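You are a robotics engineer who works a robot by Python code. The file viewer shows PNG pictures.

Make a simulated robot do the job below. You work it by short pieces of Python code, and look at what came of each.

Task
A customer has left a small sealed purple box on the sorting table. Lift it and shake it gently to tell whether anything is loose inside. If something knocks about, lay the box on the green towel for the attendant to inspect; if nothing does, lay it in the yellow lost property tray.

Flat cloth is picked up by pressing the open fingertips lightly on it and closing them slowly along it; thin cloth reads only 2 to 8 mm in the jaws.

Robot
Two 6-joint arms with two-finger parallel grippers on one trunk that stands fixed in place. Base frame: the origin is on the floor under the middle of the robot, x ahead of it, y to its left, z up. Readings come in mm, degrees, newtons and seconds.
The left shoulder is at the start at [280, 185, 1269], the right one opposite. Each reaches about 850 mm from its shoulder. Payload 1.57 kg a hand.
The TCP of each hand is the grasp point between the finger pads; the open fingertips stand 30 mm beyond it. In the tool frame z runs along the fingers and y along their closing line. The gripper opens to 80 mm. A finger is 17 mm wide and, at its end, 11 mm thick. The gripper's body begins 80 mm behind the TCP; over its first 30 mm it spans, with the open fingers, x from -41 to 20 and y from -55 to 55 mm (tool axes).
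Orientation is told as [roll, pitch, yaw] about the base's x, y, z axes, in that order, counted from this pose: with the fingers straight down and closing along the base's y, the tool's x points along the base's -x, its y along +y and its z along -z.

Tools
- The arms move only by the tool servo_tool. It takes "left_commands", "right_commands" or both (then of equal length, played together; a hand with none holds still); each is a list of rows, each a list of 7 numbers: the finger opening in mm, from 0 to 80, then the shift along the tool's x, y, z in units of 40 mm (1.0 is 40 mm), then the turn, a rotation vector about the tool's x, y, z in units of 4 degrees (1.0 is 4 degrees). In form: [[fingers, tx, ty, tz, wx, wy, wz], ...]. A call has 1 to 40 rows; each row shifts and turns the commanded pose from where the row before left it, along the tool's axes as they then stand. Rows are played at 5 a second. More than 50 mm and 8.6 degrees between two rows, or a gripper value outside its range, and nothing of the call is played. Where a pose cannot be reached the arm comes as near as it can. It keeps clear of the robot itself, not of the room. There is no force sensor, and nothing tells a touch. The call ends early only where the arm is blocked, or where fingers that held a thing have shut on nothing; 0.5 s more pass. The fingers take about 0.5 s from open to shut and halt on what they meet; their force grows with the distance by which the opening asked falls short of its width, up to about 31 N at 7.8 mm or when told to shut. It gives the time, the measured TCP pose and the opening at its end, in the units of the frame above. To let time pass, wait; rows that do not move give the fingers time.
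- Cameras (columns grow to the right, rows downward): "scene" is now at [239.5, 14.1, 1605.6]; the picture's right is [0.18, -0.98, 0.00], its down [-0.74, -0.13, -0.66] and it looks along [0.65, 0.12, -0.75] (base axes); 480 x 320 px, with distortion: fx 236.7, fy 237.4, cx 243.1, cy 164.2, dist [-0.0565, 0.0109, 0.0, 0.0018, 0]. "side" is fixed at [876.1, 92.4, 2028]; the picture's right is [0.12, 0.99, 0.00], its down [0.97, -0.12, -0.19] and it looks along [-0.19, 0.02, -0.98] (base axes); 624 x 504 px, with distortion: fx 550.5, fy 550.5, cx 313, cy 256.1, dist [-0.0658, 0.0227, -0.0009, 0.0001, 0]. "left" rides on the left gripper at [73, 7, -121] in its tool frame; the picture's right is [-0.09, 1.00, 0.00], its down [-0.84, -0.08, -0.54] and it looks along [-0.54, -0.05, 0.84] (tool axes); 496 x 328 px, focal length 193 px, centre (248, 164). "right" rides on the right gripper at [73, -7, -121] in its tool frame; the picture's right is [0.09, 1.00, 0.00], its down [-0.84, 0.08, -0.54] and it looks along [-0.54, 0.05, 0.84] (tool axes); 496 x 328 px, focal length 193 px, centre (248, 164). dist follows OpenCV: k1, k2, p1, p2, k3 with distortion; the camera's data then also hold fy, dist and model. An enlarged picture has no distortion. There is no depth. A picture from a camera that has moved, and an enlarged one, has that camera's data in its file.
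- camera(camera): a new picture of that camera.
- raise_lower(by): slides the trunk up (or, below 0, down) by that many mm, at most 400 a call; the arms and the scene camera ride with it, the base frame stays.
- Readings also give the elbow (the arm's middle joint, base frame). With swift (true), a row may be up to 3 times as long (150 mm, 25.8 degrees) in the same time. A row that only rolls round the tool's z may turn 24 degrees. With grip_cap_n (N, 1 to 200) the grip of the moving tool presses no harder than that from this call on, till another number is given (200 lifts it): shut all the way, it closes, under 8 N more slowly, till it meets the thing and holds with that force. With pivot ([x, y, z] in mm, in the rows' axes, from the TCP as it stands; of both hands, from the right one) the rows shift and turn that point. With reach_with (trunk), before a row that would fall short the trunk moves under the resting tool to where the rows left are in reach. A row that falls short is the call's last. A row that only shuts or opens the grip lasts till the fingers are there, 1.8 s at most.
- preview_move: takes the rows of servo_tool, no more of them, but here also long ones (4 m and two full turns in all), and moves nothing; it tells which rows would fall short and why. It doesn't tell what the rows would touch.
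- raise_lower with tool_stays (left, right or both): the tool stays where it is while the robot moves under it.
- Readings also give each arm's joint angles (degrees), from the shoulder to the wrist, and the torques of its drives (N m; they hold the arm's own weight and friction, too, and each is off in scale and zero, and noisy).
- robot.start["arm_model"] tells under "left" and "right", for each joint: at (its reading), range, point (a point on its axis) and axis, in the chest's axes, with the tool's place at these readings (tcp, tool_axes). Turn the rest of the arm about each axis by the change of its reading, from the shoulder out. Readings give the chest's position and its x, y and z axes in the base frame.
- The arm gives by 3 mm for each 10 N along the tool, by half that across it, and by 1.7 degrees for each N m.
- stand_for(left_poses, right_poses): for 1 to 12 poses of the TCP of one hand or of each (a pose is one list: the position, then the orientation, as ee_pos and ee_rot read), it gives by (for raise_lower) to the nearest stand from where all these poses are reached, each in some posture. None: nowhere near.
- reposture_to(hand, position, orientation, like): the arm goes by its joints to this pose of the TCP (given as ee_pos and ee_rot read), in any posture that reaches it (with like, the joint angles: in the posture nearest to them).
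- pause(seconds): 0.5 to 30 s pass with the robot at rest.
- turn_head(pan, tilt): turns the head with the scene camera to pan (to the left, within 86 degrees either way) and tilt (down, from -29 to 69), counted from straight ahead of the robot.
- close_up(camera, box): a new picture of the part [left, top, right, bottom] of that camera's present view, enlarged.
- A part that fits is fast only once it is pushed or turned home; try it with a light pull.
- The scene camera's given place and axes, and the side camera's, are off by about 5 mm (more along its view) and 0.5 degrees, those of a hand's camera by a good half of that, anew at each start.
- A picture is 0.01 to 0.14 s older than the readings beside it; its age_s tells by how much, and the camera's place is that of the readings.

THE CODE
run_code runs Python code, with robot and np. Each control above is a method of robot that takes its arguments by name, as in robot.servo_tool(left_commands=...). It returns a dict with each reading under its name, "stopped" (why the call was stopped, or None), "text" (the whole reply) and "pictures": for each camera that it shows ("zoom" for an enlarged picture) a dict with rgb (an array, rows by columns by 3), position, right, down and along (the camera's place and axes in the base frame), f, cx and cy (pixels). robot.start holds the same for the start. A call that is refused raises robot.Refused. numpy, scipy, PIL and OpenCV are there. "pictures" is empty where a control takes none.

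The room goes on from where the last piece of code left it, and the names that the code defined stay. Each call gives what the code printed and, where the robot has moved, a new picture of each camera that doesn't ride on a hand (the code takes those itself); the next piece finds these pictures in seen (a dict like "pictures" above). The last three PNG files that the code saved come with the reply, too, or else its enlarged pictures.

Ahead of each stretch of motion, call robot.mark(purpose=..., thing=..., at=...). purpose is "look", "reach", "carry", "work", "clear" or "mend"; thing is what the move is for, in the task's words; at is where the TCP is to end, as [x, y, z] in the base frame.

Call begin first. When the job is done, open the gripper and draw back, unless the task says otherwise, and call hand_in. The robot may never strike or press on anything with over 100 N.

Request:
begin()

```text
The code runs in /workdir/runs/start0.
t: 0.0
left_ee_pos: [501.5, 345.9, 1316.2]
left_ee_rot: [0.0, 0.1, 0.1]
left_gripper_width: 80.0
left_joint angles: [36.0, -8.6, 0.0, 117.0, 0.0, 71.6, -36.0]
left_joint torques: [-0.72, -4.42, 0.47, -5.5, -0.01, 0.03, 0.06]
left_elbow: [268.1, 180.2, 1598.0]
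right_ee_pos: [526.1, -82.0, 1221.0]
right_ee_rot: [0.0, 0.0, 0.0]
right_gripper_width: 79.9
right_joint angles: [-22.7, -3.3, 0.0, 131.8, 0.0, 51.5, 22.7]
right_joint torques: [0.15, -5.33, 0.04, -4.74, 0.05, 0.02, 0.0]
right_elbow: [294.9, -178.8, 1599.5]
trunk travel left (down, up): [-864.0, 126.0]
chest position: [279.5, -0.3, 1269.4]
chest axes: [[1.0, 0.0, -0.0001], [0.0, 1.0, 0.0], [0.0001, 0.0, 1.0]]
head pan, tilt: [10.1, 48.6]
at 0 s; pictures: scene, side
```

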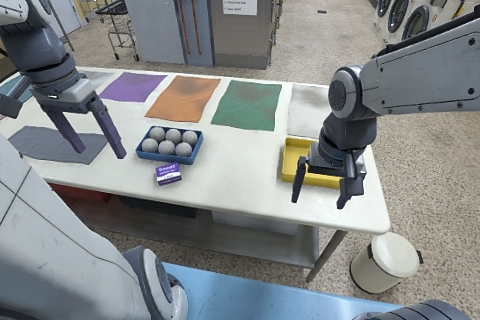

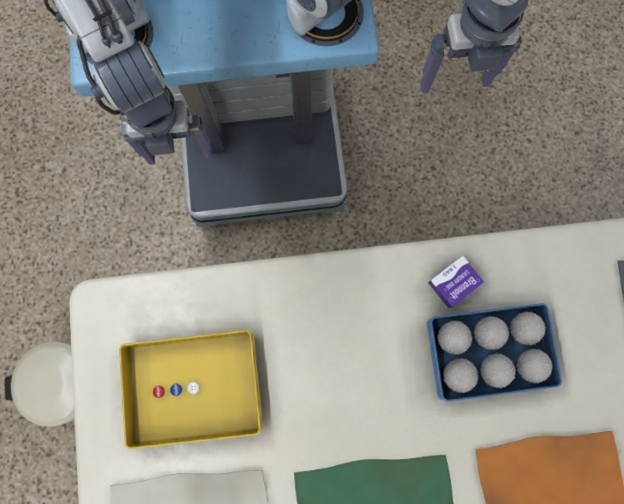

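```python
print(robot.start.keys())
for k,v in robot.start.items():
    if k not in('pictures','text'): print(k,v)
for k,v in robot.start['pictures'].items():
    print(k,{a:b for a,b in v.items() if a!='rgb'})
z1=robot.close_up(camera='side',box=[410,240,510,320])
z2=robot.close_up(camera='scene',box=[130,148,208,200])
print(z1['text']);print(z2['text'])
print([m for m in dir(robot) if not m.startswith('_')])
```

```text
dict_keys(['stopped', 'text', 't', 'left_ee_pos', 'left_ee_rot', 'left_gripper_width', 'left_joint angles', 'left_joint torques', 'left_elbow', 'right_ee_pos', 'right_ee_rot', 'right_gripper_width', 'right_joint angles', 'right_joint torques', 'right_elbow', 'trunk travel left (down, up)', 'chest position', 'chest axes', 'head pan, tilt', 'pictures', 'arm_model'])
stopped None
t 0.0
left_ee_pos [501.5, 345.9, 1316.2]
left_ee_rot [0.0, 0.1, 0.1]
left_gripper_width 80.0
left_joint angles [36.0, -8.6, 0.0, 117.0, 0.0, 71.6, -36.0]
left_joint torques [-0.72, -4.42, 0.47, -5.5, -0.01, 0.03, 0.06]
left_elbow [268.1, 180.2, 1598.0]
right_ee_pos [526.1, -82.0, 1221.0]
right_ee_rot [0.0, 0.0, 0.0]
right_gripper_width 79.9
right_joint angles [-22.7, -3.3, 0.0, 131.8, 0.0, 51.5, 22.7]
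right_joint torques [0.15, -5.33, 0.04, -4.74, 0.05, 0.02, 0.0]
right_elbow [294.9, -178.8, 1599.5]
trunk travel left (down, up) [-864.0, 126.0]
chest position [279.5, -0.3, 1269.4]
chest axes [[1.0, 0.0, -0.0001], [0.0, 1.0, 0.0], [0.0001, 0.0, 1.0]]
head pan, tilt [10.1, 48.6]
arm_model {'left': {'at': [36.03, -8.58, 0.0, 117.03, -0.01, 71.55, -36.03], 'range': [[-112.0, 112.0], [-18.0, 155.0], [0.0, 0.0], [2.0, 147.0], [-164.0, 164.0], [-115.0, 115.0], [-172.0, 172.0]], 'point': [[-0.1, 185.0, -99.9], [-0.1, 185.0, 0.1], [-12.0, 176.3, 97.6], [-11.4, 176.8, 330.3], [69.2, 235.4, 334.5], [221.2, 346.0, 271.8], [221.2, 346.0, 201.8]], 'axis': [[-0.0001, 0.0, 1.0], [-0.5883, 0.8087, 0.0], [0.0, 0.0, 0.0], [-0.5883, 0.8087, 0.0], [-0.7671, -0.558, 0.3164], [-0.5882, 0.8087, 0.0001], [0.0, -0.0001, 1.0]], 'slides': [False, False, False, False, False, False, False], 'tcp': [221.2, 346.0, 46.8], 'tool_axes': [[-1.0, 0.0, 0.0], [0.0, 1.0, 0.0001], [0.0, 0.0001, -1.0]]}, 'right': {'at': [-22.67, -3.25, 0.0, 131.75, 0.0, 51.5, 22.67], 'range': [[-112.0, 112.0], [-18.0, 155.0], [0.0, 0.0], [2.0, 147.0], [-164.0, 164.0], [-115.0, 115.0], [-172.0, 172.0]], 'point': [[-0.1, -185.0, -99.9], [-0.1, -185.0, 0.1], [-5.3, -187.2, 98.5], [15.4, -178.6, 330.2], [103.1, -141.9, 299.9], [246.2, -82.1, 176.6], [246.2, -82.1, 106.6]], 'axis': [[0.0001, 0.0, -1.0], [-0.3855, 0.9227, 0.0], [0.0, 0.0, 0.0], [-0.3855, 0.9227, 0.0], [0.7222, 0.3017, -0.6224], [-0.3855, 0.9227, -0.0001], [0.0001, 0.0, -1.0]], 'slides': [False, False, False, False, False, False, False], 'tcp': [246.2, -82.1, -48.4], 'tool_axes': [[-1.0, -0.0001, -0.0001], [-0.0001, 1.0, 0.0], [0.0001, 0.0, -1.0]]}}
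scene {'position': array([ 239.5,   14.1, 1605.6]), 'right': array([ 0.1751, -0.9845,  0.    ]), 'down': array([-0.738 , -0.1313, -0.6619]), 'along': array([ 0.6516,  0.1159, -0.7496]), 'f': 236.7, 'cx': 243.1, 'cy': 164.2, 'fy': 237.4, 'dist': array([-0.0565,  0.0109,  0.    ,  0.0018,  0.    ]), 'model': 'radial', 'age_s': 0.04}
right {'position': array([ 454.7,  -88.8, 1341.3]), 'right': array([-9.070e-02,  9.958e-01, -7.000e-04]), 'down': array([0.8369, 0.0766, 0.5419]), 'along': array([ 0.5397,  0.0486, -0.8405]), 'f': 193.0, 'cx': 248.0, 'cy': 164.0, 'age_s': 0.05}
left {'position': array([ 428.7,  351.7, 1437.2]), 'right': array([0.0929, 0.9956, 0.0011]), 'down': array([ 0.8364, -0.0786,  0.5425]), 'along': array([ 0.5403, -0.0494, -0.8401]), 'f': 193.0, 'cx': 248.0, 'cy': 164.0, 'age_s': 0.029}
side {'position': array([ 876.1,   92.4, 2028. ]), 'right': array([0.118, 0.993, 0.   ]), 'down': array([ 0.975 , -0.1159, -0.1894]), 'along': array([-0.188 ,  0.0224, -0.9819]), 'f': 550.5, 'cx': 313.0, 'cy': 256.1, 'fy': 550.5, 'dist': array([-0.0658,  0.0227, -0.0009,  0.0001,  0.    ]), 'model': 'radial', 'age_s': 0.081}
6.14 times; it has an f, cx and cy of its own
6.01 times; it has an f, cx and cy of its own
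['Refused', 'start']
at 0 s; pictures: 002_zoom.png, 003_zoom.png
```

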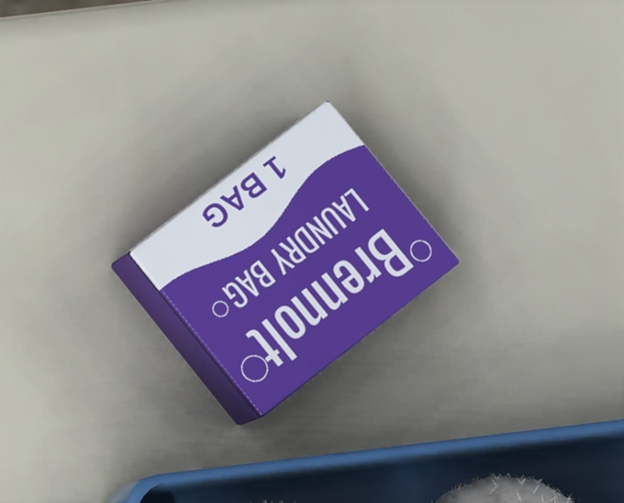

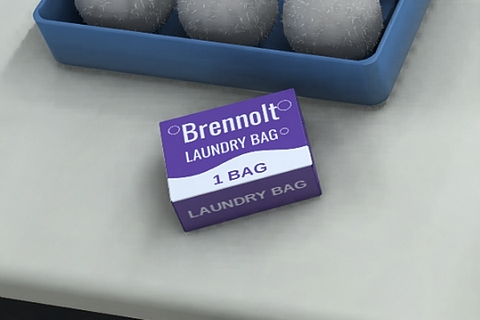

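```python
import cv2
from PIL import Image
from scipy.spatial.transform import Rotation as Rot
def ray(p,u,v):
    fy=p.get('fy',p['f'])
    if p.get('dist') is not None:
        K=np.array([[p['f'],0,p['cx']],[0,fy,p['cy']],[0,0,1.]])
        x,y=cv2.undistortPoints(np.array([[[u,v]]],float),K,np.array(p['dist'],float))[0,0]
    else: x,y=(u-p['cx'])/p['f'],(v-p['cy'])/fy
    d=x*np.array(p['right'])+y*np.array(p['down'])+np.array(p['along'])
    return np.array(p['position'],float),d/np.linalg.norm(d)
def tri(*rs):
    A=np.zeros((3,3));b=np.zeros(3)
    for o,d in rs:
        M=np.eye(3)-np.outer(d,d);A+=M;b+=M@o
    X=np.linalg.solve(A,b)
    return X,[np.linalg.norm(np.cross(X-o,d)) for o,d in rs]
def onz(p,u,v,z):
    o,d=ray(p,u,v);return o+d*(z-o[2])/d[2]
def proj(p,X):
    r=np.array(X)-p['position'];z=r@p['along'];x=r@p['right']/z;y=r@p['down']/z
    if p.get('dist') is not None:
        k=p['dist'];r2=x*x+y*y;s=1+k[0]*r2+k[1]*r2*r2
        x,y=x*s+2*k[2]*x*y+k[3]*(r2+2*x*x),y*s+k[2]*(r2+2*y*y)+2*k[3]*x*y
    return np.array([p['cx']+p['f']*x,p['cy']+p.get('fy',p['f'])*y])
np.set_printoptions(precision=2,suppress=True,linewidth=160)
P1=z1['pictures']['zoom'];P2=z2['pictures']['zoom']
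prs=[((459,263),(160,122)),((261,415),(293,89)),((130,251),(313,164)),((328,101),(171,202)),((111,265),(322,195))]
C=[]
for a,b in prs:
    X,e=tri(ray(P1,*a),ray(P2,*b));C.append(X);print(X,e)
for i in range(4): print(np.linalg.norm(C[i]-C[(i+1)%4]),np.degrees(np.arctan2(*(C[(i+1)%4]-C[i])[[1,0]])))
print(np.mean(C[:4],0))
S=robot.start['pictures']
for n in('scene','side','left'):
    im=Image.fromarray(S[n]['rgb']);im.resize((im.width*2,im.height*2),Image.LANCZOS).save(n+'_big.png')
print(robot.start['text'])
```

```text
[759.98 454.76 917.35] [np.float64(4.223063796070054), np.float64(4.223063796070107)]
[801.76 381.32 917.27] [np.float64(4.150801364128426), np.float64(4.150801364128526)]
[743.19 346.43 918.76] [np.float64(4.576144768016516), np.float64(4.576144768016445)]
[700.85 421.11 917.45] [np.float64(4.014269718970117), np.float64(4.014269718970099)]
[743.27 346.83 887.1 ] [np.float64(4.364651763216636), np.float64(4.364651763216723)]
84.49036445722474 -60.362408929844946
68.19088911943348 -149.22168405914638
85.85352408072006 119.55330161048869
68.0349585815164 29.641051883920003
[751.45 400.9  917.71]
t: 0.0
left_ee_pos: [501.5, 345.9, 1316.2]
left_ee_rot: [0.0, 0.1, 0.1]
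left_gripper_width: 80.0
left_joint angles: [36.0, -8.6, 0.0, 117.0, 0.0, 71.6, -36.0]
left_joint torques: [-0.72, -4.42, 0.47, -5.5, -0.01, 0.03, 0.06]
left_elbow: [268.1, 180.2, 1598.0]
right_ee_pos: [526.1, -82.0, 1221.0]
right_ee_rot: [0.0, 0.0, 0.0]
right_gripper_width: 79.9
right_joint angles: [-22.7, -3.3, 0.0, 131.8, 0.0, 51.5, 22.7]
right_joint torques: [0.15, -5.33, 0.04, -4.74, 0.05, 0.02, 0.0]
right_elbow: [294.9, -178.8, 1599.5]
trunk travel left (down, up): [-864.0, 126.0]
chest position: [279.5, -0.3, 1269.4]
chest axes: [[1.0, 0.0, -0.0001], [0.0, 1.0, 0.0], [0.0001, 0.0, 1.0]]
head pan, tilt: [10.1, 48.6]
at 0 s; pictures: scene_big.png, side_big.png, left_big.png
```

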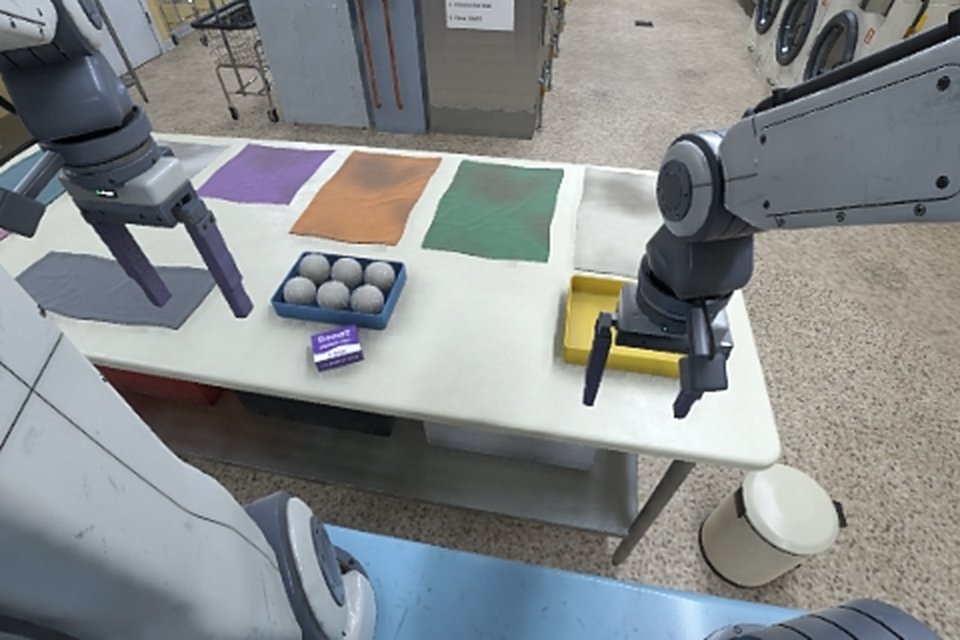

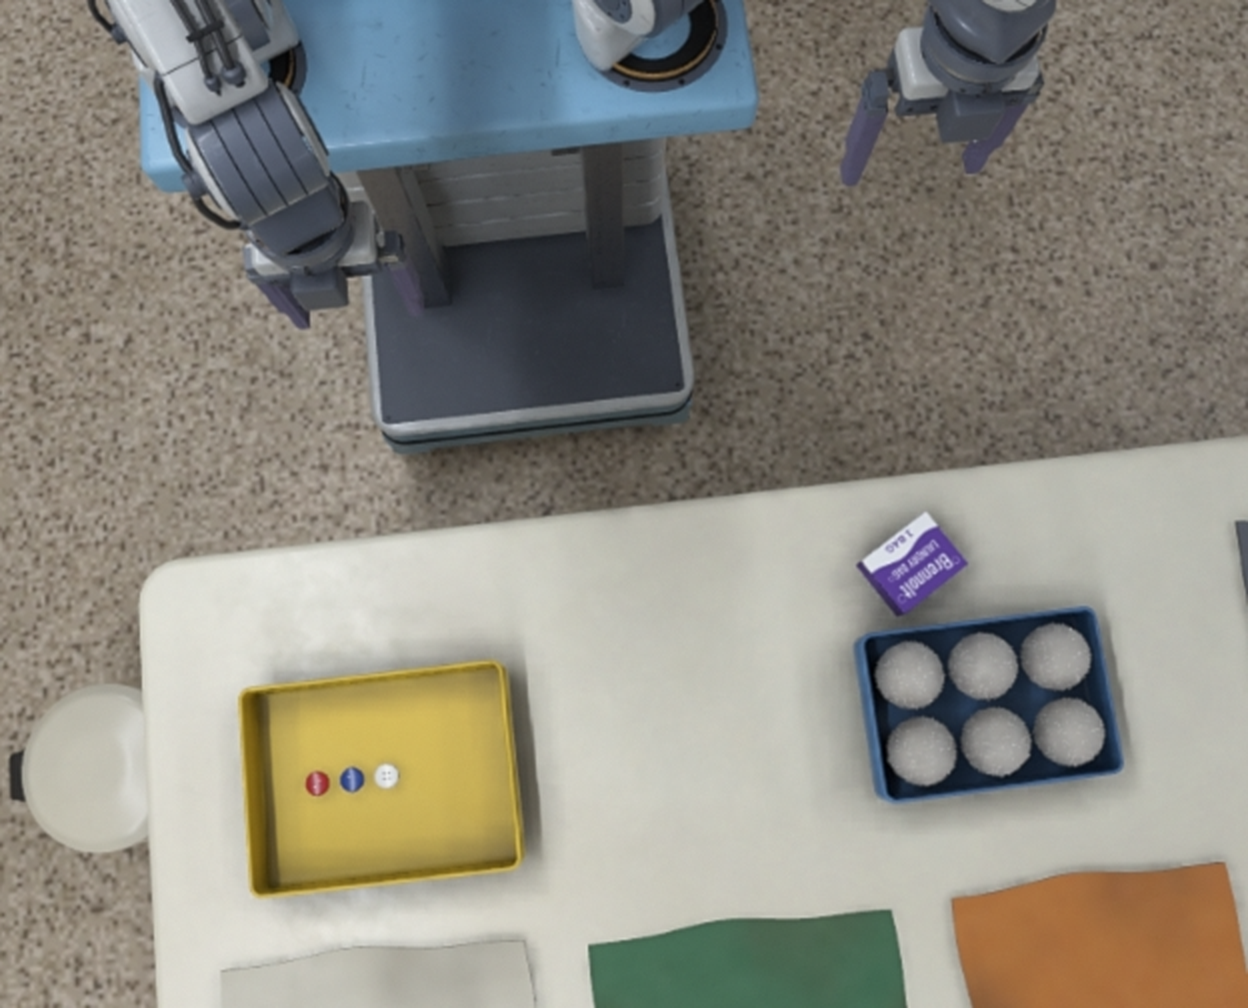

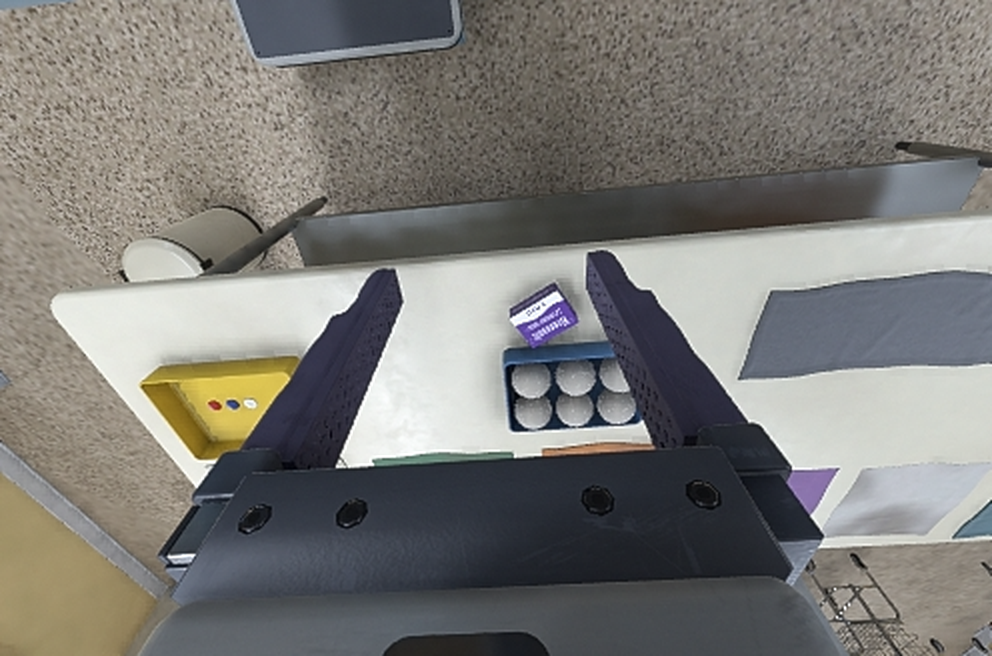

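```python
r=robot.camera(camera='left');print(r['text'],r.keys())
z3=robot.close_up(camera='left',box=[232,130,314,184])
P3=z3['pictures']['zoom']
sc,sd=S['scene'],S['side']
print('green',[onz(sc,u/2,v/2,888) for u,v in[(462,161),(564,169),(548,262),(423,248)]])
print('green side',[onz(sd,u/2,v/2,888) for u,v in[(589,946),(891,910)]])
print('tri',tri(ray(sc,548/2,262/2),ray(sd,589/2,946/2)),tri(ray(sc,423/2,248/2),ray(sd,891/2,910/2)))
print('yellow',tri(ray(sc,563/2,345/2),ray(sd,503/2,661/2)),tri(ray(sc,571/2,276/2),ray(sd,522/2,866/2)))
print([onz(sd,u/2,v/2,935) for u,v in[(241,690),(503,661),(522,866),(253,895)]])
print('buttons',[onz(sd,u/2,v/2,892) for u,v in[(317,783),(352,779),(386,776)]])
print('blue',tri(ray(sc,384/2,317/2),ray(sd,858/2,636/2)),tri(ray(sc,271/2,303/2),ray(sd,1094/2,607/2)))
```

```text
taken dict_keys(['stopped', 'text', 'taken', 'pictures'])
green [array([1501.21,  311.81,  888.  ]), array([1508.93,   10.8 ,  888.  ]), array([1089.25,   20.25,  888.  ]), array([1088.11,  318.33,  888.  ])]
green side [array([1087.88,   30.38,  888.  ]), array([1090.45,  333.13,  888.  ])]
tri (array([1088.21,   25.31,  888.27]), [np.float64(5.088330729965973), np.float64(5.088330729965962)]) (array([1092.35,  327.01,  884.35]), [np.float64(6.8958246733586925), np.float64(6.895824673358821)])
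yellow (array([801.67, -23.99, 940.99]), [np.float64(3.6379161828589646), np.float64(3.6379161828589623)]) (array([998.71, -27.26, 933.32]), [np.float64(4.535274270184473), np.float64(4.535274270184517)])
[array([ 799.99, -282.29,  935.  ]), array([801.13, -20.95, 935.  ]), array([998.3 , -22.53, 935.  ]), array([ 996.88, -283.01,  935.  ])]
buttons [array([ 899.04, -225.27,  892.  ]), array([ 899.  , -189.46,  892.  ]), array([ 899.86, -154.81,  892.  ])]
blue (array([819.78, 326.17, 931.  ]), [np.float64(6.127996816662085), np.float64(6.127996816661846)]) (array([820.93, 570.79, 926.21]), [np.float64(6.371313044666958), np.float64(6.371313044666862)])
at 0 s; pictures: 005_zoom.png
```

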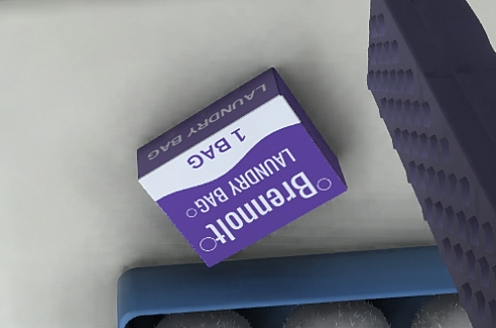

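```python
T=[]
for i in range(4):
    r=robot.pause(seconds=0.5);T.append(r['left_joint torques']+r['right_joint torques'])
print(r['text']);print(np.array(T))
z4=robot.close_up(camera='side',box=[270,370,480,504]);P4=z4['pictures']['zoom']
z5=robot.close_up(camera='scene',box=[195,70,300,140]);P5=z5['pictures']['zoom']
z6=robot.close_up(camera='side',box=[100,315,280,460]);P6=z6['pictures']['zoom']
```

```text
t: 2.0
left_ee_pos: [501.5, 346.0, 1316.2]
left_ee_rot: [0.0, 0.1, 0.1]
left_gripper_width: 80.0
left_joint angles: [36.0, -8.6, 0.0, 117.0, 0.0, 71.6, -36.0]
left_joint torques: [-0.79, -4.46, 0.19, -5.35, 0.02, 0.0, 0.08]
left_elbow: [268.1, 180.2, 1598.0]
right_ee_pos: [526.1, -82.0, 1221.0]
right_ee_rot: [0.0, 0.0, 0.0]
right_gripper_width: 79.9
right_joint angles: [-22.7, -3.3, 0.0, 131.8, 0.0, 51.5, 22.7]
right_joint torques: [0.18, -5.27, 0.07, -4.79, 0.04, -0.01, -0.01]
right_elbow: [294.9, -178.8, 1599.5]
trunk travel left (down, up): [-864.0, 126.0]
chest position: [279.5, -0.3, 1269.4]
chest axes: [[1.0, 0.0, -0.0001], [0.0, 1.0, 0.0], [0.0001, 0.0, 1.0]]
head pan, tilt: [10.1, 48.6]
[[-0.67 -4.6   0.43 -5.34  0.02  0.05  0.06  0.16 -5.26  0.07 -4.72  0.06  0.01 -0.01]
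 [-0.64 -4.43  0.3  -5.32  0.02  0.02  0.04  0.13 -5.28  0.08 -4.77  0.04  0.02 -0.02]
 [-0.75 -4.38  0.15 -5.6   0.01  0.05  0.06  0.14 -5.27  0.07 -4.76  0.04  0.02 -0.01]
 [-0.79 -4.46  0.19 -5.35  0.02  0.    0.08  0.18 -5.27  0.07 -4.79  0.04 -0.01 -0.01]]
at 2 s; pictures: scene, side, 010_zoom.png, 011_zoom.png, 012_zoom.png
```

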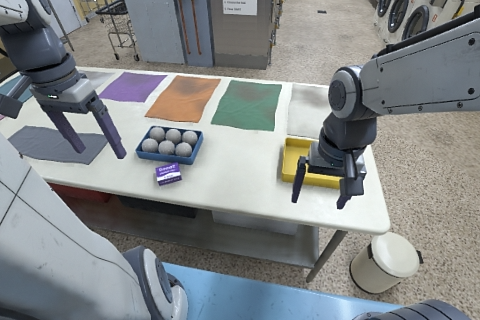

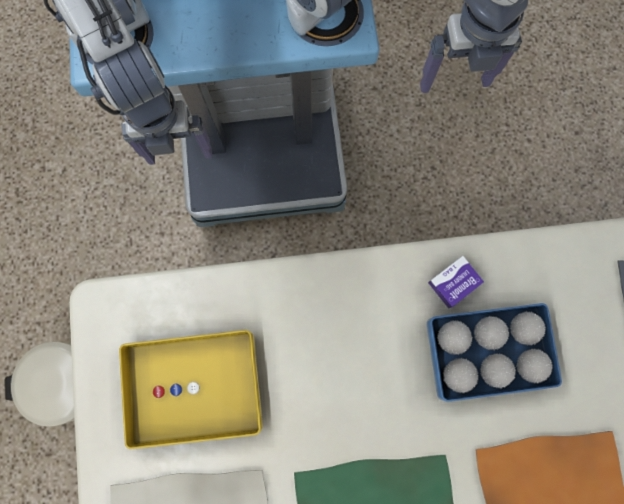

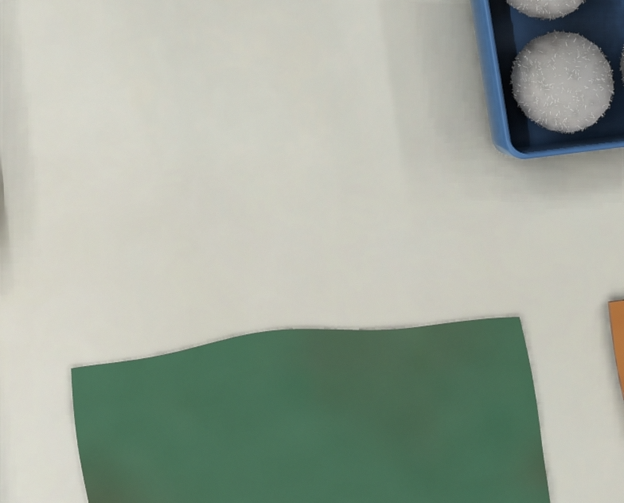

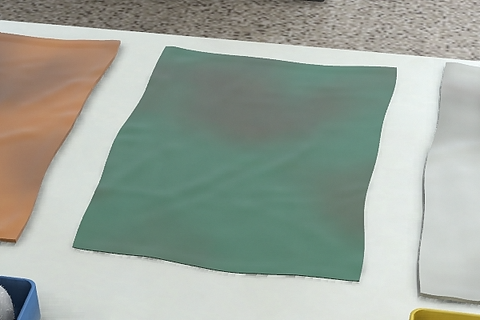

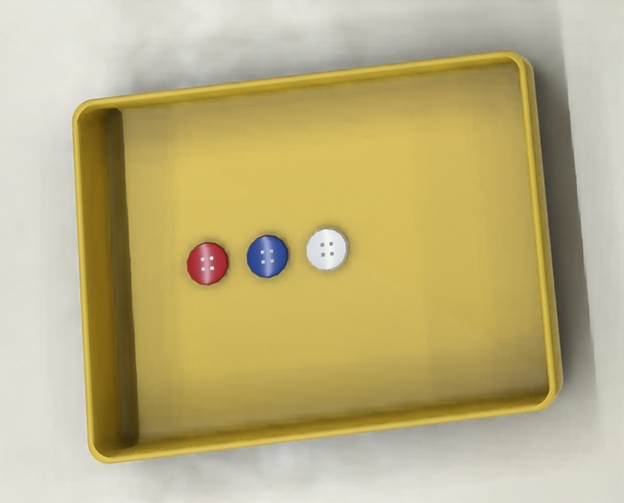

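```python
from scipy.optimize import least_squares
print('towel edge side',[onz(P4,u,v,889)[:2] for u,v in[(72,368),(150,357),(200,346),(250,334),(290,329),(340,329),(400,328),(460,321),(520,317)]])
print('towel edge scene',[onz(P5,u,v,889)[:2] for u,v in[(360,281),(300,276),(260,274),(230,272),(190,265),(150,257),(73,248)]])
# box with three cameras
for (a,b),c in zip(prs[:4],[(347,188),(210,266),(138,179),(280,94)]):
    print(tri(ray(P1,*a),ray(P2,*b),ray(P3,*c)), onz(P3,*c,917.7))
AM=robot.start['arm_model']['left']
R0=np.diag([-1.,1,-1])
def Rm(rpy): return Rot.from_euler('xyz',rpy,degrees=True).as_matrix()@R0
def rpy(R): return Rot.from_matrix(R@R0).as_euler('xyz',degrees=True)
def fk(q,chest=(279.5,-0.3,1269.4),full=False):
    R=np.eye(3);t=np.zeros(3);pts=[];ax=[]
    for i in range(7):
        a=np.array(AM['axis'][i]);p=np.array(AM['point'][i])
        pts.append(R@p+t+chest);ax.append(R@a)
        if np.linalg.norm(a)<.5: continue
        Ri=Rot.from_rotvec(a/np.linalg.norm(a)*np.radians(q[i]-AM['at'][i])).as_matrix()
        t=t+R@(p-Ri@p);R=R@Ri
    P=R@np.array(AM['tcp'])+t+chest;RR=R@np.array(AM['tool_axes']).T
    return (P,RR,np.array(pts),np.array(ax)) if full else (P,RR)
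idx=[0,1,3,4,5,6];rng=np.array(AM['range'])[idx]
def ik(P,R,q0,cz=1269.4):
    def f(x):
        q=np.zeros(7);q[idx]=x;p,r=fk(q,(279.5,-0.3,cz))
        return np.r_[p-P,300*Rot.from_matrix(r@R.T).as_rotvec()]
    s=least_squares(f,np.clip(np.array(q0,float)[idx],rng[:,0]+.01,rng[:,1]-.01),bounds=(rng[:,0],rng[:,1]))
    q=np.zeros(7);q[idx]=s.x;return q,np.linalg.norm(s.fun)
def HR(H,th,roll=0): return Rm([0,90-th,H+180])@Rot.from_euler('z',roll,degrees=True).as_matrix()
for cz in (1269,1150,1050,1000):
    print('grasp',cz,ik([735,429,911],HR(-60,33),[45,20,0,100,60,80,80],cz))
for th in (25,30,35):
  for x in range(1070,1125,5):
    r=robot.stand_for(left_poses=[[x,160,913,*rpy(HR(-8,th))]])
    print(th,x,r['text'].replace('\n',' | '))
```

```text
towel edge side [array([1086.19,   30.14]), array([1085.42,   82.92]), array([1082.44,  117.15]), array([1078.81,  151.54]), array([1078.82,  178.72]), array([1082.79,  212.16]), array([1086.93,  252.38]), array([1087.27,  293.22]), array([1089.51,  333.81])]
towel edge scene [array([1085.36,   19.92]), array([1082.38,   81.12]), array([1078.31,  121.93]), array([1076.02,  152.77]), array([1079.71,  195.4 ]), array([1085.04,  238.97]), array([1085.24,  321.93])]
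(array([760.19, 453.21, 920.11]), [np.float64(4.7722013192852435), np.float64(4.100674443312808), np.float64(1.929056845941061)]) [763.72 452.86 917.7 ]
(array([801.95, 379.81, 921.07]), [np.float64(4.607055648981085), np.float64(4.479455453722503), np.float64(2.5344339534025173)]) [807.38 379.27 917.7 ]
(array([743.4 , 345.14, 921.75]), [np.float64(5.102909611399046), np.float64(4.48697612286485), np.float64(1.9796340786360178)]) [747.94 344.13 917.7 ]
(array([701.22, 419.21, 920.72]), [np.float64(4.8072269813908175), np.float64(3.853963573380682), np.float64(2.3489703632417736)]) [704.97 418.31 917.7 ]
grasp 1269 (array([48.46, 90.3 ,  0.  , 49.17, 55.06, 76.03, 39.44]), np.float64(6.836374899212977e-13))
grasp 1150 (array([48.45, 70.8 ,  0.  , 66.78, 54.69, 77.12, 41.03]), np.float64(2.9380854912010057e-13))
grasp 1050 (array([48.45, 58.27,  0.  , 71.52, 53.5 , 81.69, 47.44]), np.float64(2.03958533701526e-13))
grasp 1000 (array([48.45, 53.15,  0.  , 71.23, 53.  , 84.93, 51.81]), np.float64(1.5465917648228625e-13))
25 1070 by: -200.0
25 1075 by: None
25 1080 by: None
25 1085 by: None
25 1090 by: None
25 1095 by: None
25 1100 by: None
25 1105 by: None
25 1110 by: None
25 1115 by: None
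25 1120 by: None
30 1070 by: None
30 1075 by: None
30 1080 by: None
30 1085 by: None
30 1090 by: None
30 1095 by: None
30 1100 by: None
30 1105 by: None
30 1110 by: None
30 1115 by: None
30 1120 by: None
35 1070 by: None
35 1075 by: None
35 1080 by: None
35 1085 by: None
35 1090 by: None
35 1095 by: None
35 1100 by: None
35 1105 by: None
35 1110 by: None
35 1115 by: None
35 1120 by: None
at 2 s; pictures: scene, side
```

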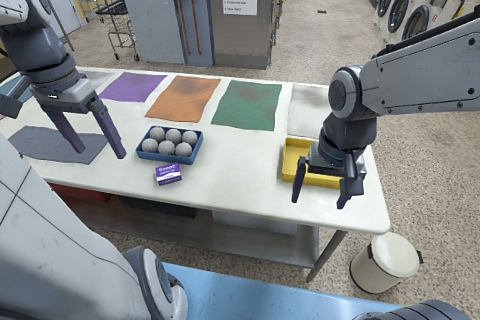

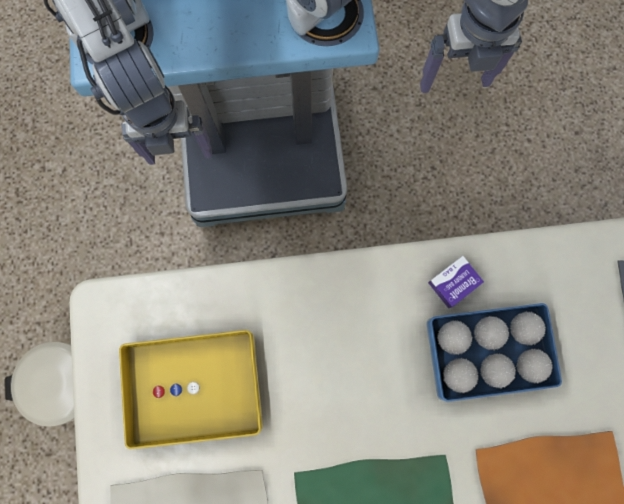

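```python
def rows_from(P,R,poses,grip):
    rows=[];P=np.array(P,float)
    for i,(p,r) in enumerate(poses):
        g=grip[i] if hasattr(grip,'__len__') else grip
        rows.append([float(g),*map(float,R.T@(np.array(p)-P)/40),*map(float,np.degrees(Rot.from_matrix(R.T@r).as_rotvec())/4)])
        P,R=np.array(p,float),r
    return rows
st=robot.start
P0,Rs=np.array(st['left_ee_pos']),Rm(st['left_ee_rot'])
dz=240
poses=[([650,420,1300],Rm([0,20,70])),([735,429,911+dz],HR(-60,33)),([850,250,1000+dz],HR(-30,33)),([1040,160,915+dz],HR(-8,30))]+[([x,160,915+dz],HR(-8,30)) for x in range(1045,1120,5)]
r=robot.preview_move(left_commands=rows_from(P0,Rs,poses,80));print(r['text']);print(r)
print([(i+1,p[0][0]) for i,p in enumerate(poses)])
for x in (1070,1080,1090,1095,1100): print(x,ik([x,160,915+dz],HR(-8,30),[0,70,0,50,20,20,160]))
```

```text
left hand would fall short: row 17, 18, 19 (row 17: the arm is stretched; short by 8.0 mm and 0.0 degrees; no clear posture reaches the last pose from here; with reach_with the robot looks for a place from which the rows are in reach)
{'stopped': None, 'text': 'left hand would fall short: row 17, 18, 19 (row 17: the arm is stretched; short by 8.0 mm and 0.0 degrees; no clear posture reaches the last pose from here; with reach_with the robot looks for a place from which the rows are in reach)', 'left hand would fall short': 'row 17, 18, 19 (row 17: the arm is stretched; short by 8.0 mm and 0.0 degrees; no clear posture reaches the last pose from here; with reach_with the robot looks for a place from which the rows are in reach)', 'pictures': {}}
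[(1, 650), (2, 735), (3, 850), (4, 1040), (5, 1045), (6, 1050), (7, 1055), (8, 1060), (9, 1065), (10, 1070), (11, 1075), (12, 1080), (13, 1085), (14, 1090), (15, 1095), (16, 1100), (17, 1105), (18, 1110), (19, 1115)]
1070 (array([  0.23,  68.31,   0.  ,  46.6 ,  53.24,   8.9 , 122.96]), np.float64(3.319191130306443e-13))
1080 (array([  0.22,  71.65,   0.  ,  39.46,  38.12,  11.58, 138.31]), np.float64(4.688916946590493e-13))
1090 (array([  0.22,  76.31,   0.  ,  29.52,  26.6 ,  16.06, 150.17]), np.float64(6.296216271237268e-12))
1095 (array([  0.22,  80.46,   0.  ,  20.7 ,  20.86,  20.34, 156.2 ]), np.float64(5.708440429932467e-13))
1100 (array([  0.2 ,  84.09,   0.  ,  13.11,  17.67,  23.84, 159.66]), np.float64(3.3964275975513782))
at 2 s; pictures: scene, side
```

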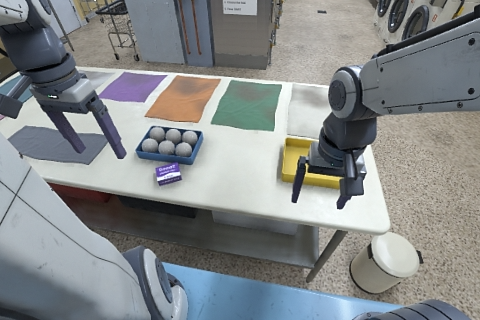

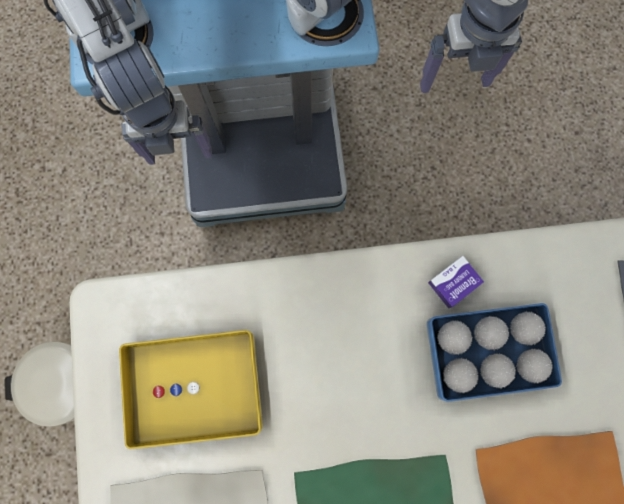

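```python
print('table edge',onz(sd,300,255,888),onz(sd,500,232,888))
def ease(n,a=0.25):
    t=(np.arange(n)+.5)/n;v=np.minimum(1,np.minimum(t,1-t)/a);return np.cumsum(v)/v.sum()
u=np.array([.5,-.866,0]);G=np.array([735.2,429.4,914]);PRE=G-35*u+[0,0,65]
def approach(Pa):
    out=[]
    for s in ease(22,.2):
        out.append((Pa+(PRE-Pa)*s+[0,0,20*np.sin(np.pi*s)],Rm([0,60*s,120*s])))
    return out
ps=approach(P0-[0,0,240]);q=np.array(st['left_joint angles'])
for p,r in ps:
    q,e=ik(p,r,q,1029.4);print(p,q,round(e,2))
rw=np.array(rows_from(P0-[0,0,240],Rs,ps,80));print(np.linalg.norm(rw[:,1:4],axis=1).max()*40,np.linalg.norm(rw[:,4:],axis=1).max()*4)
print(robot.preview_move(left_commands=rw.tolist())['text'])
for cz in (1029,1100,1200):
  for H in (0,-10,-20):
    for q0 in ([-30,60,0,70,90,-30,90],[-30,60,0,70,-90,30,-90]):
        print(cz,H,ik([911,-80,923],HR(H,35),q0,cz))
```

```text
table edge [652.25  91.45 888.  ] [653.02 522.49 888.  ]
[ 502.89  346.63 1075.98] [ 35.74  -7.95   0.   116.47  -0.24  71.8  -34.9 ] 0.0
[ 507.07  348.83 1075.31] [ 35.13  -6.43   0.   115.13  -0.86  72.61 -31.77] 0.0
[ 514.04  352.5  1074.19] [ 34.32  -3.83   0.   112.77  -1.67  74.16 -26.87] 0.0
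[ 523.79  357.63 1072.54] [ 33.6   -0.09   0.   109.22  -2.3   76.65 -20.59] 0.0
[ 536.05  364.09 1070.29] [ 33.28   4.73   0.   104.4   -2.37  80.19 -13.51] 0.0
[ 548.31  370.54 1067.73] [33.49  9.6   0.   99.27 -1.7  84.02 -7.14] 0.0
[ 560.56  376.99 1064.78] [34.12 14.47  0.   93.92 -0.38 88.   -1.27] 0.0
[ 572.82  383.45 1061.35] [35.08 19.28  0.   88.45  1.52 92.01  4.3 ] 0.0
[ 585.08  389.9  1057.37] [36.29 24.    0.   82.97  3.98 95.89  9.71] 0.0
[ 597.34  396.35 1052.79] [37.69 28.58  0.   77.6   6.96 99.51 15.09] 0.0
[ 609.6   402.81 1047.6 ] [ 39.23  32.98   0.    72.47  10.47 102.7   20.51] 0.0
[ 621.86  409.26 1041.77] [ 40.85  37.12   0.    67.76  14.46 105.31  26.  ] 0.0
[ 634.12  415.71 1035.32] [ 42.53  40.94   0.    63.65  18.88 107.15  31.52] 0.0
[ 646.38  422.16 1028.28] [ 44.22  44.33   0.    60.38  23.63 108.06  36.92] 0.0
[ 658.64  428.62 1020.69] [ 45.88  47.23   0.    58.15  28.59 107.9   42.01] 0.0
[ 670.89  435.07 1012.62] [ 47.49  49.55   0.    57.15  33.64 106.63  46.51] 0.0
[ 683.15  441.52 1004.16] [ 49.    51.27   0.    57.45  38.68 104.28  50.2 ] 0.0
[695.41 447.98 995.39] [ 50.39  52.45   0.    58.98  43.74 101.01  52.88] 0.0
[705.16 453.11 988.26] [51.38 53.07  0.   60.97 47.82 97.87 54.24] 0.0
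[712.13 456.78 983.12] [52.01 53.37  0.   62.73 50.81 95.43 54.77] 0.0
[716.31 458.98 980.03] [52.36 53.5   0.   63.9  52.66 93.9  54.92] 0.0
[717.7  459.71 979.  ] [52.47 53.54  0.   64.31 53.28 93.38 54.93] 0.0
16.396241588604024 7.6063472420571125
every row is in reach
1029 0 (array([-30.62,  49.98,   0.  ,  80.27,  87.57, -24.68, 111.43]), np.float64(2.517572273735644e-13))
1029 0 (array([-30.62,  49.98,   0.  ,  80.28, -92.46,  24.68, -68.54]), np.float64(2.3547238972725723e-13))
1029 -10 (array([-27.34,  47.99,   0.  ,  84.51,  66.69, -15.41, 124.24]), np.float64(5.296917171144372e-13))
1029 -10 (array([ -27.34,   47.99,    0.  ,   84.52, -113.36,   15.42,  -55.72]), np.float64(2.768688017394575e-13))
1029 -20 (array([-23.75,  47.12,   0.  ,  86.35,  20.14,  -8.94, 162.24]), np.float64(1.9298181503127846e-12))
1029 -20 (array([ -23.75,   47.12,    0.  ,   86.35, -159.92,    8.95,  -17.71]), np.float64(3.661843322435698e-12))
1100 0 (array([-30.62,  58.05,   0.  ,  79.7 ,  71.92, -26.03, 128.72]), np.float64(5.706960376971735e-13))
1100 0 (array([ -30.62,   58.05,    0.  ,   79.71, -108.1 ,   26.03,  -51.26]), np.float64(2.2378727915977093e-13))
1100 -10 (array([-27.34,  56.25,   0.  ,  83.95,  46.27, -19.75, 145.62]), np.float64(3.8215822950099177e-13))
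1100 -10 (array([ -27.34,   56.25,    0.  ,   83.96, -133.76,   19.75,  -34.35]), np.float64(3.95642191671767e-13))
1100 -20 (array([-23.75,  55.47,   0.  ,  85.8 ,  10.87, -16.49, 171.72]), np.float64(3.1737612431010304e-13))
1100 -20 (array([ -24.31,   55.53,    0.  ,   85.32, -164.  ,   16.07,  -12.91]), np.float64(5.075381398522914))
1200 0 (array([-30.62,  71.65,   0.  ,  73.22,  59.44, -28.98, 142.77]), np.float64(6.207536764226876e-13))
1200 0 (array([ -30.62,   71.65,    0.  ,   73.23, -120.59,   28.98,  -37.2 ]), np.float64(4.915712171968265e-13))
1200 -10 (array([-27.35,  69.98,   0.  ,  77.69,  34.6 , -25.47, 158.24]), np.float64(1.7103500037648254e-12))
1200 -10 (array([ -27.34,   69.98,    0.  ,   77.7 , -145.43,   25.47,  -21.74]), np.float64(8.394817792340534e-13))
1200 -20 (array([-24.3 ,  69.34,   0.  ,  79.19,  11.07, -23.62, 172.  ]), np.float64(5.351742906335939))
1200 -20 (array([ -25.09,   69.44,    0.  ,   78.5 , -164.  ,   23.  ,  -11.81]), np.float64(11.952748533176319))
at 2 s; pictures: scene, side
```

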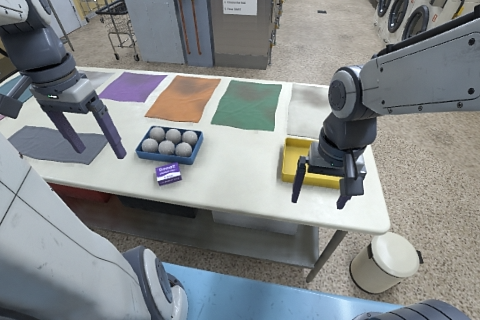

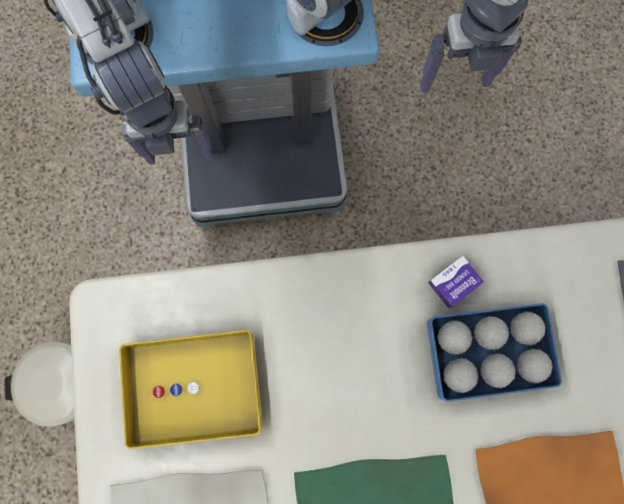

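```python
robot.mark(purpose='reach',thing='purple box',at=G.tolist())
r=robot.raise_lower(by=-240);print(r['text'])
pa=robot.camera(camera='left')['pictures']['left']
def zoom_on(cam,p,pts,pad=12):
    uv=np.array([proj(p,X) for X in pts]);h,w=p['rgb'].shape[:2]
    b=[max(0,uv[:,0].min()-pad),max(0,uv[:,1].min()-pad),min(w,uv[:,0].max()+pad),min(h,uv[:,1].max()+pad)]
    return robot.close_up(camera=cam,box=[int(x) for x in b])['pictures']['zoom']
def cur(r): return np.array(r['left_ee_pos']),Rm(r['left_ee_rot'])
Pa,Ra=cur(r)
r=robot.servo_tool(left_commands=rows_from(Pa,Ra,approach(Pa),80));print(r['text'],r['stopped'],r['pictures'].keys())
pb=robot.camera(camera='left')['pictures']['left']
Image.fromarray(pb['rgb']).resize((992,656),Image.LANCZOS).save('pb.png')
Zb=zoom_on('left',pb,C,20);Image.fromarray(Zb['rgb']).resize((992,656),Image.LANCZOS).save('Zb.png');print(Zb['rgb'].shape)
```

```text
t: 5.5
left_ee_pos: [500.7, 346.0, 1077.3]
left_ee_rot: [0.0, 0.1, 0.1]
left_gripper_width: 80.0
left_joint angles: [36.1, -8.6, 0.0, 116.9, 0.0, 71.6, -36.1]
left_joint torques: [-0.68, -4.54, 0.12, -5.08, 0.01, -0.05, 0.07]
left_elbow: [268.5, 176.9, 1360.0]
right_ee_pos: [527.6, -82.4, 981.7]
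right_ee_rot: [0.0, 0.0, 0.0]
right_gripper_width: 79.9
right_joint angles: [-22.7, -3.3, 0.0, 131.6, 0.0, 51.6, 22.7]
right_joint torques: [0.25, -5.08, 0.06, -4.61, 0.05, -0.09, -0.03]
right_elbow: [297.7, -178.2, 1359.6]
trunk travel left (down, up): [-624.0, 366.0]
chest position: [279.7, 0.6, 1028.2]
chest axes: [[1.0, 0.0, -0.0001], [0.0, 1.0, 0.0], [0.0001, 0.0, 1.0]]
head pan, tilt: [10.1, 48.6]
t: 10.2
left_ee_pos: [719.5, 460.0, 976.9]
left_ee_rot: [0.3, 59.9, 120.0]
left_gripper_width: 80.0
left_joint angles: [52.3, 53.8, 0.0, 64.0, 53.3, 93.5, 55.0]
left_joint torques: [-0.92, -17.0, 0.29, -4.63, 0.81, 0.45, 0.01]
left_elbow: [453.6, 411.0, 1194.1]
right_ee_pos: [526.8, -81.5, 980.1]
right_ee_rot: [0.0, 0.0, 0.0]
right_gripper_width: 79.9
right_joint angles: [-22.7, -3.2, 0.0, 131.7, 0.0, 51.4, 22.7]
right_joint torques: [0.17, -5.29, 0.06, -4.74, 0.04, 0.02, -0.01]
right_elbow: [296.9, -176.7, 1358.8]
left joints allow a turn about the tool's z of: [220.0, -110.0]
trunk travel left (down, up): [-624.0, 366.0]
chest position: [279.7, 0.7, 1028.1]
chest axes: [[1.0, 0.0, -0.0001], [0.0, 1.0, -0.0001], [0.0001, 0.0001, 1.0]]
head pan, tilt: [10.1, 48.6] None dict_keys([])
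(328, 496, 3)
at 10 s; pictures: scene, side, pb.png, Zb.png
```

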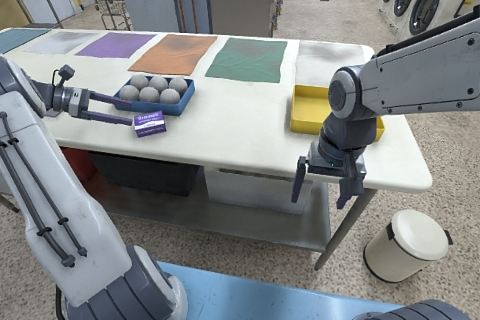

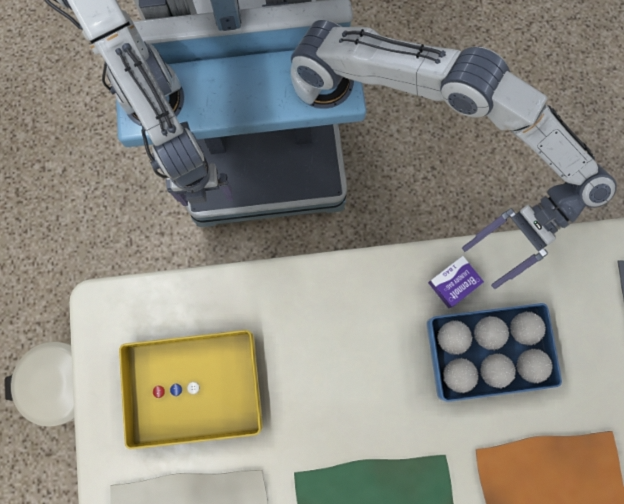

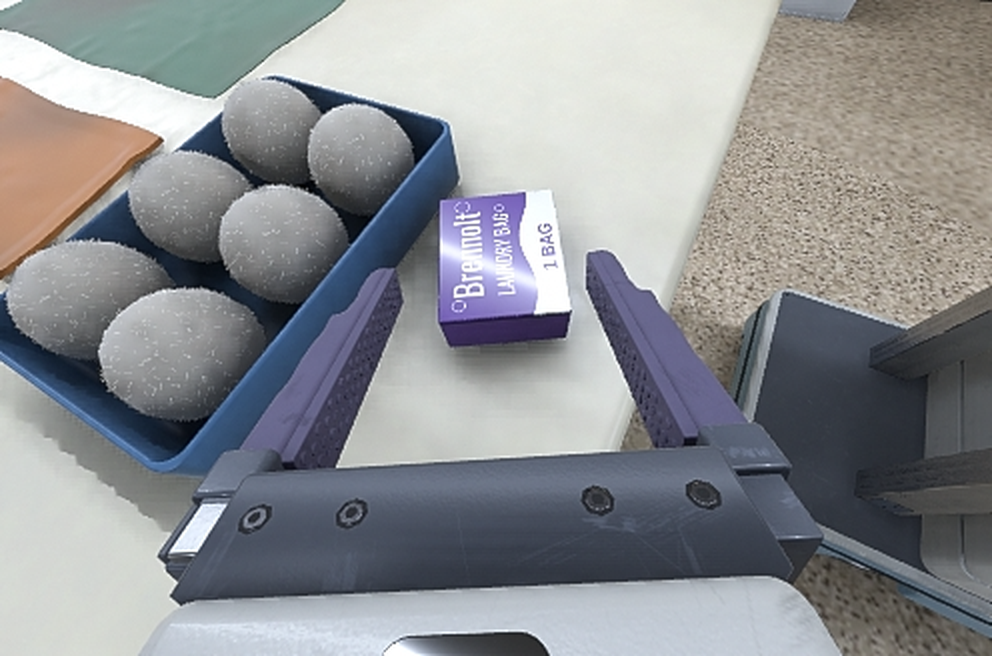

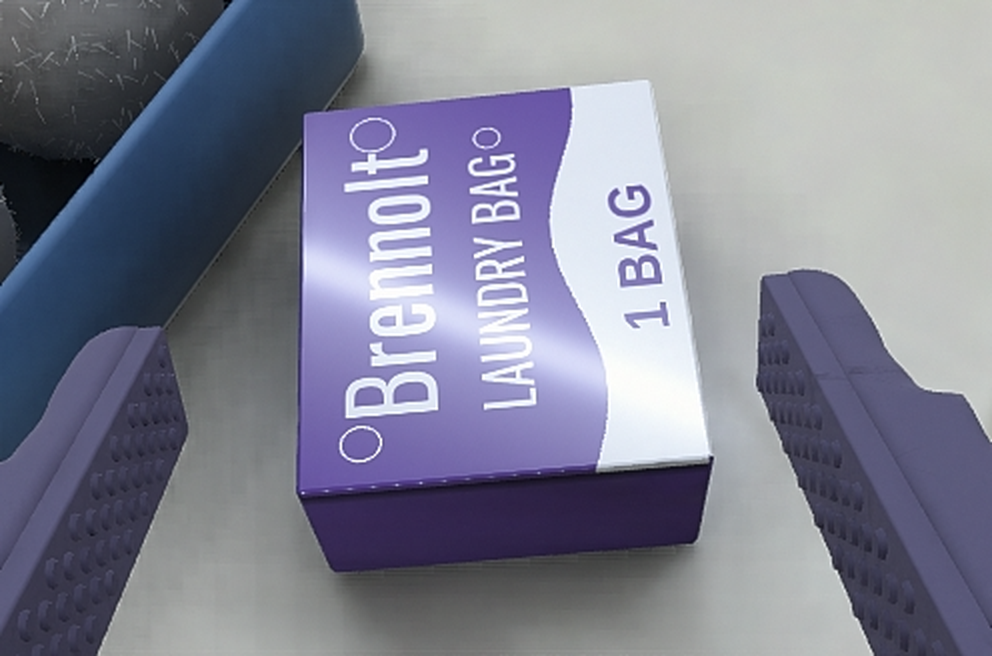

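```python
hb=[(298,494),(304,113),(649,80),(713,457)]
C2=[]
for (a,b),c,d in zip(prs[:4],[(347,188),(210,266),(138,179),(280,94)],hb):
    rb=ray(Zb,d[0]/2,d[1]/2)
    X,e=tri(ray(P1,*a),ray(P2,*b),ray(P3,*c),rb,rb,rb);C2.append(X)
    print(X,np.array(e),tri(ray(P3,*c),rb))
for zt in(916,918,920,922):
    Q=np.array([onz(Zb,d[0]/2,d[1]/2,zt) for d in hb])
    print(zt,Q.mean(0),[(round(np.linalg.norm(Q[i]-Q[(i+1)%4]),1),round(np.degrees(np.arctan2(*(Q[(i+1)%4]-Q[i])[[1,0]])),1)) for i in range(4)])
    for k,d in((0,(334,573)),(3,(697,542))):
        print('   bottom',tri(ray(Zb,d[0]/2,d[1]/2),(Q[k],np.array([0,0,1.]))))
Pc,Rc=cur(r)
# finger tip corners in the tool frame, on the plane z=30
for d in[(163,328),(188,430),(762,277),(757,385)]:
    o,dd=ray(Zb,d[0]/2,d[1]/2);o=Rc.T@(o-Pc);dd=Rc.T@dd;print(o+dd*(30-o[2])/dd[2])
print('cam in tool',o)
def sample(n):
    T=[];
    for i in range(n):
        rr=robot.pause(seconds=0.5);T.append(rr['left_joint torques'])
    T=np.array(T);print(np.array2string(T.mean(0),precision=4),np.array2string(T.std(0,ddof=1)/np.sqrt(n),precision=4));return T,rr
Te,r=sample(8);print(cur(r)[0])
```

```text
[759.77 451.12 924.49] [5.23 5.32 0.58 1.38 1.38 1.38] (array([759.37, 451.09, 926.02]), [np.float64(0.8918719424000817), np.float64(0.8918719423997922)])
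[801.27 378.1  926.87] [4.65 6.86 0.84 1.81 1.81 1.81] (array([800.64, 378.71, 928.81]), [np.float64(1.0972937967835321), np.float64(1.0972937967834164)])
[742.94 343.68 926.65] [5.3  6.01 0.72 1.42 1.42 1.42] (array([742.78, 344.08, 927.86]), [np.float64(0.9477312007845647), np.float64(0.9477312007846431)])
[700.32 416.81 925.89] [5.55 5.17 0.5  1.21 1.21 1.21] (array([700.28, 416.83, 927.51]), [np.float64(0.5219388668980331), np.float64(0.5219388668979504)])
916 [756.67 389.15 916.  ] [(np.float64(91.5), np.float64(-59.7)), (np.float64(72.7), np.float64(-150.0)), (np.float64(90.8), np.float64(120.5)), (np.float64(72.9), np.float64(30.5))]
   bottom (array([764.98, 446.96, 881.93]), [np.float64(0.06522838673134672), np.float64(0.0652283867313398)])
   bottom (array([702.16, 409.94, 881.94]), [np.float64(0.04369818768643405), np.float64(0.04369818768625134)])
918 [755.82 390.51 918.  ] [(np.float64(90.5), np.float64(-59.7)), (np.float64(71.9), np.float64(-150.0)), (np.float64(89.9), np.float64(120.5)), (np.float64(72.1), np.float64(30.5))]
   bottom (array([764.04, 447.69, 884.3 ]), [np.float64(0.06452206960378307), np.float64(0.0645220696038609)])
   bottom (array([701.91, 411.07, 884.31]), [np.float64(0.043225007527265234), np.float64(0.04322500752730478)])
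920 [754.97 391.87 920.  ] [(np.float64(89.5), np.float64(-59.7)), (np.float64(71.1), np.float64(-150.0)), (np.float64(88.9), np.float64(120.5)), (np.float64(71.4), np.float64(30.5))]
   bottom (array([763.11, 448.43, 886.67]), [np.float64(0.06381575247616332), np.float64(0.06381575247625426)])
   bottom (array([701.65, 412.21, 886.68]), [np.float64(0.042751827368193766), np.float64(0.04275182736835822)])
922 [754.13 393.23 922.  ] [(np.float64(88.5), np.float64(-59.7)), (np.float64(70.3), np.float64(-150.0)), (np.float64(87.9), np.float64(120.5)), (np.float64(70.6), np.float64(30.5))]
   bottom (array([762.17, 449.17, 889.04]), [np.float64(0.06310943534855801), np.float64(0.06310943534870513)])
   bottom (array([701.39, 413.35, 889.05]), [np.float64(0.04227864720933176), np.float64(0.04227864720909151)])
[ 10.07 -40.    30.  ]
[ -5.71 -40.09  30.  ]
[10.04 40.53 30.  ]
[-5.89 40.4  30.  ]
cam in tool [  72.96    8.78 -120.96]
[ -0.665  -16.6325   0.3425  -4.915    0.7225   0.5288   0.0562] [0.0163 0.0294 0.0296 0.0331 0.0045 0.0052 0.0018]
[719.7 459.7 976.9]
at 14 s; pictures: scene, side
```

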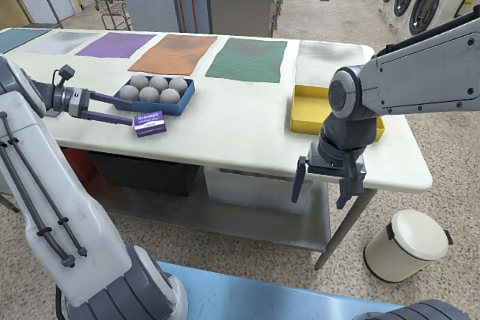

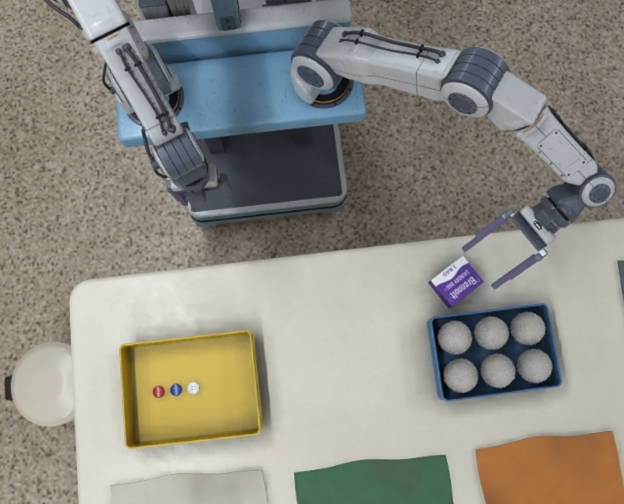

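```python
tips=[Pc+Rc@np.array([x,y,30]) for x in(8,-8) for y in(-40,40)]
Zs=zoom_on('side',seen['side'],tips+C,8);Zc=zoom_on('scene',seen['scene'],tips+C,6)
def mark(Z,pts,name,k=2):
    im=np.array(Image.fromarray(Z['rgb']).resize((Z['rgb'].shape[1]*k,Z['rgb'].shape[0]*k),Image.LANCZOS))
    for X in pts:
        uv=proj(Z,X)*k;cv2.circle(im,(int(uv[0]),int(uv[1])),2,(255,0,0),-1);print(name,uv)
    Image.fromarray(im).save(name)
mark(Zs,tips,'Zs.png');mark(Zc,tips,'Zc.png')
```

```text
Zs.png [1061.72  576.18]
Zs.png [703.32 132.19]
Zs.png [1073.72  556.5 ]
Zs.png [719.93 118.61]
Zc.png [221.76 102.67]
Zc.png [234.47 331.51]
Zc.png [205.42 168.63]
Zc.png [216.71 399.52]
at 14 s; pictures: Zs.png, Zc.png
```

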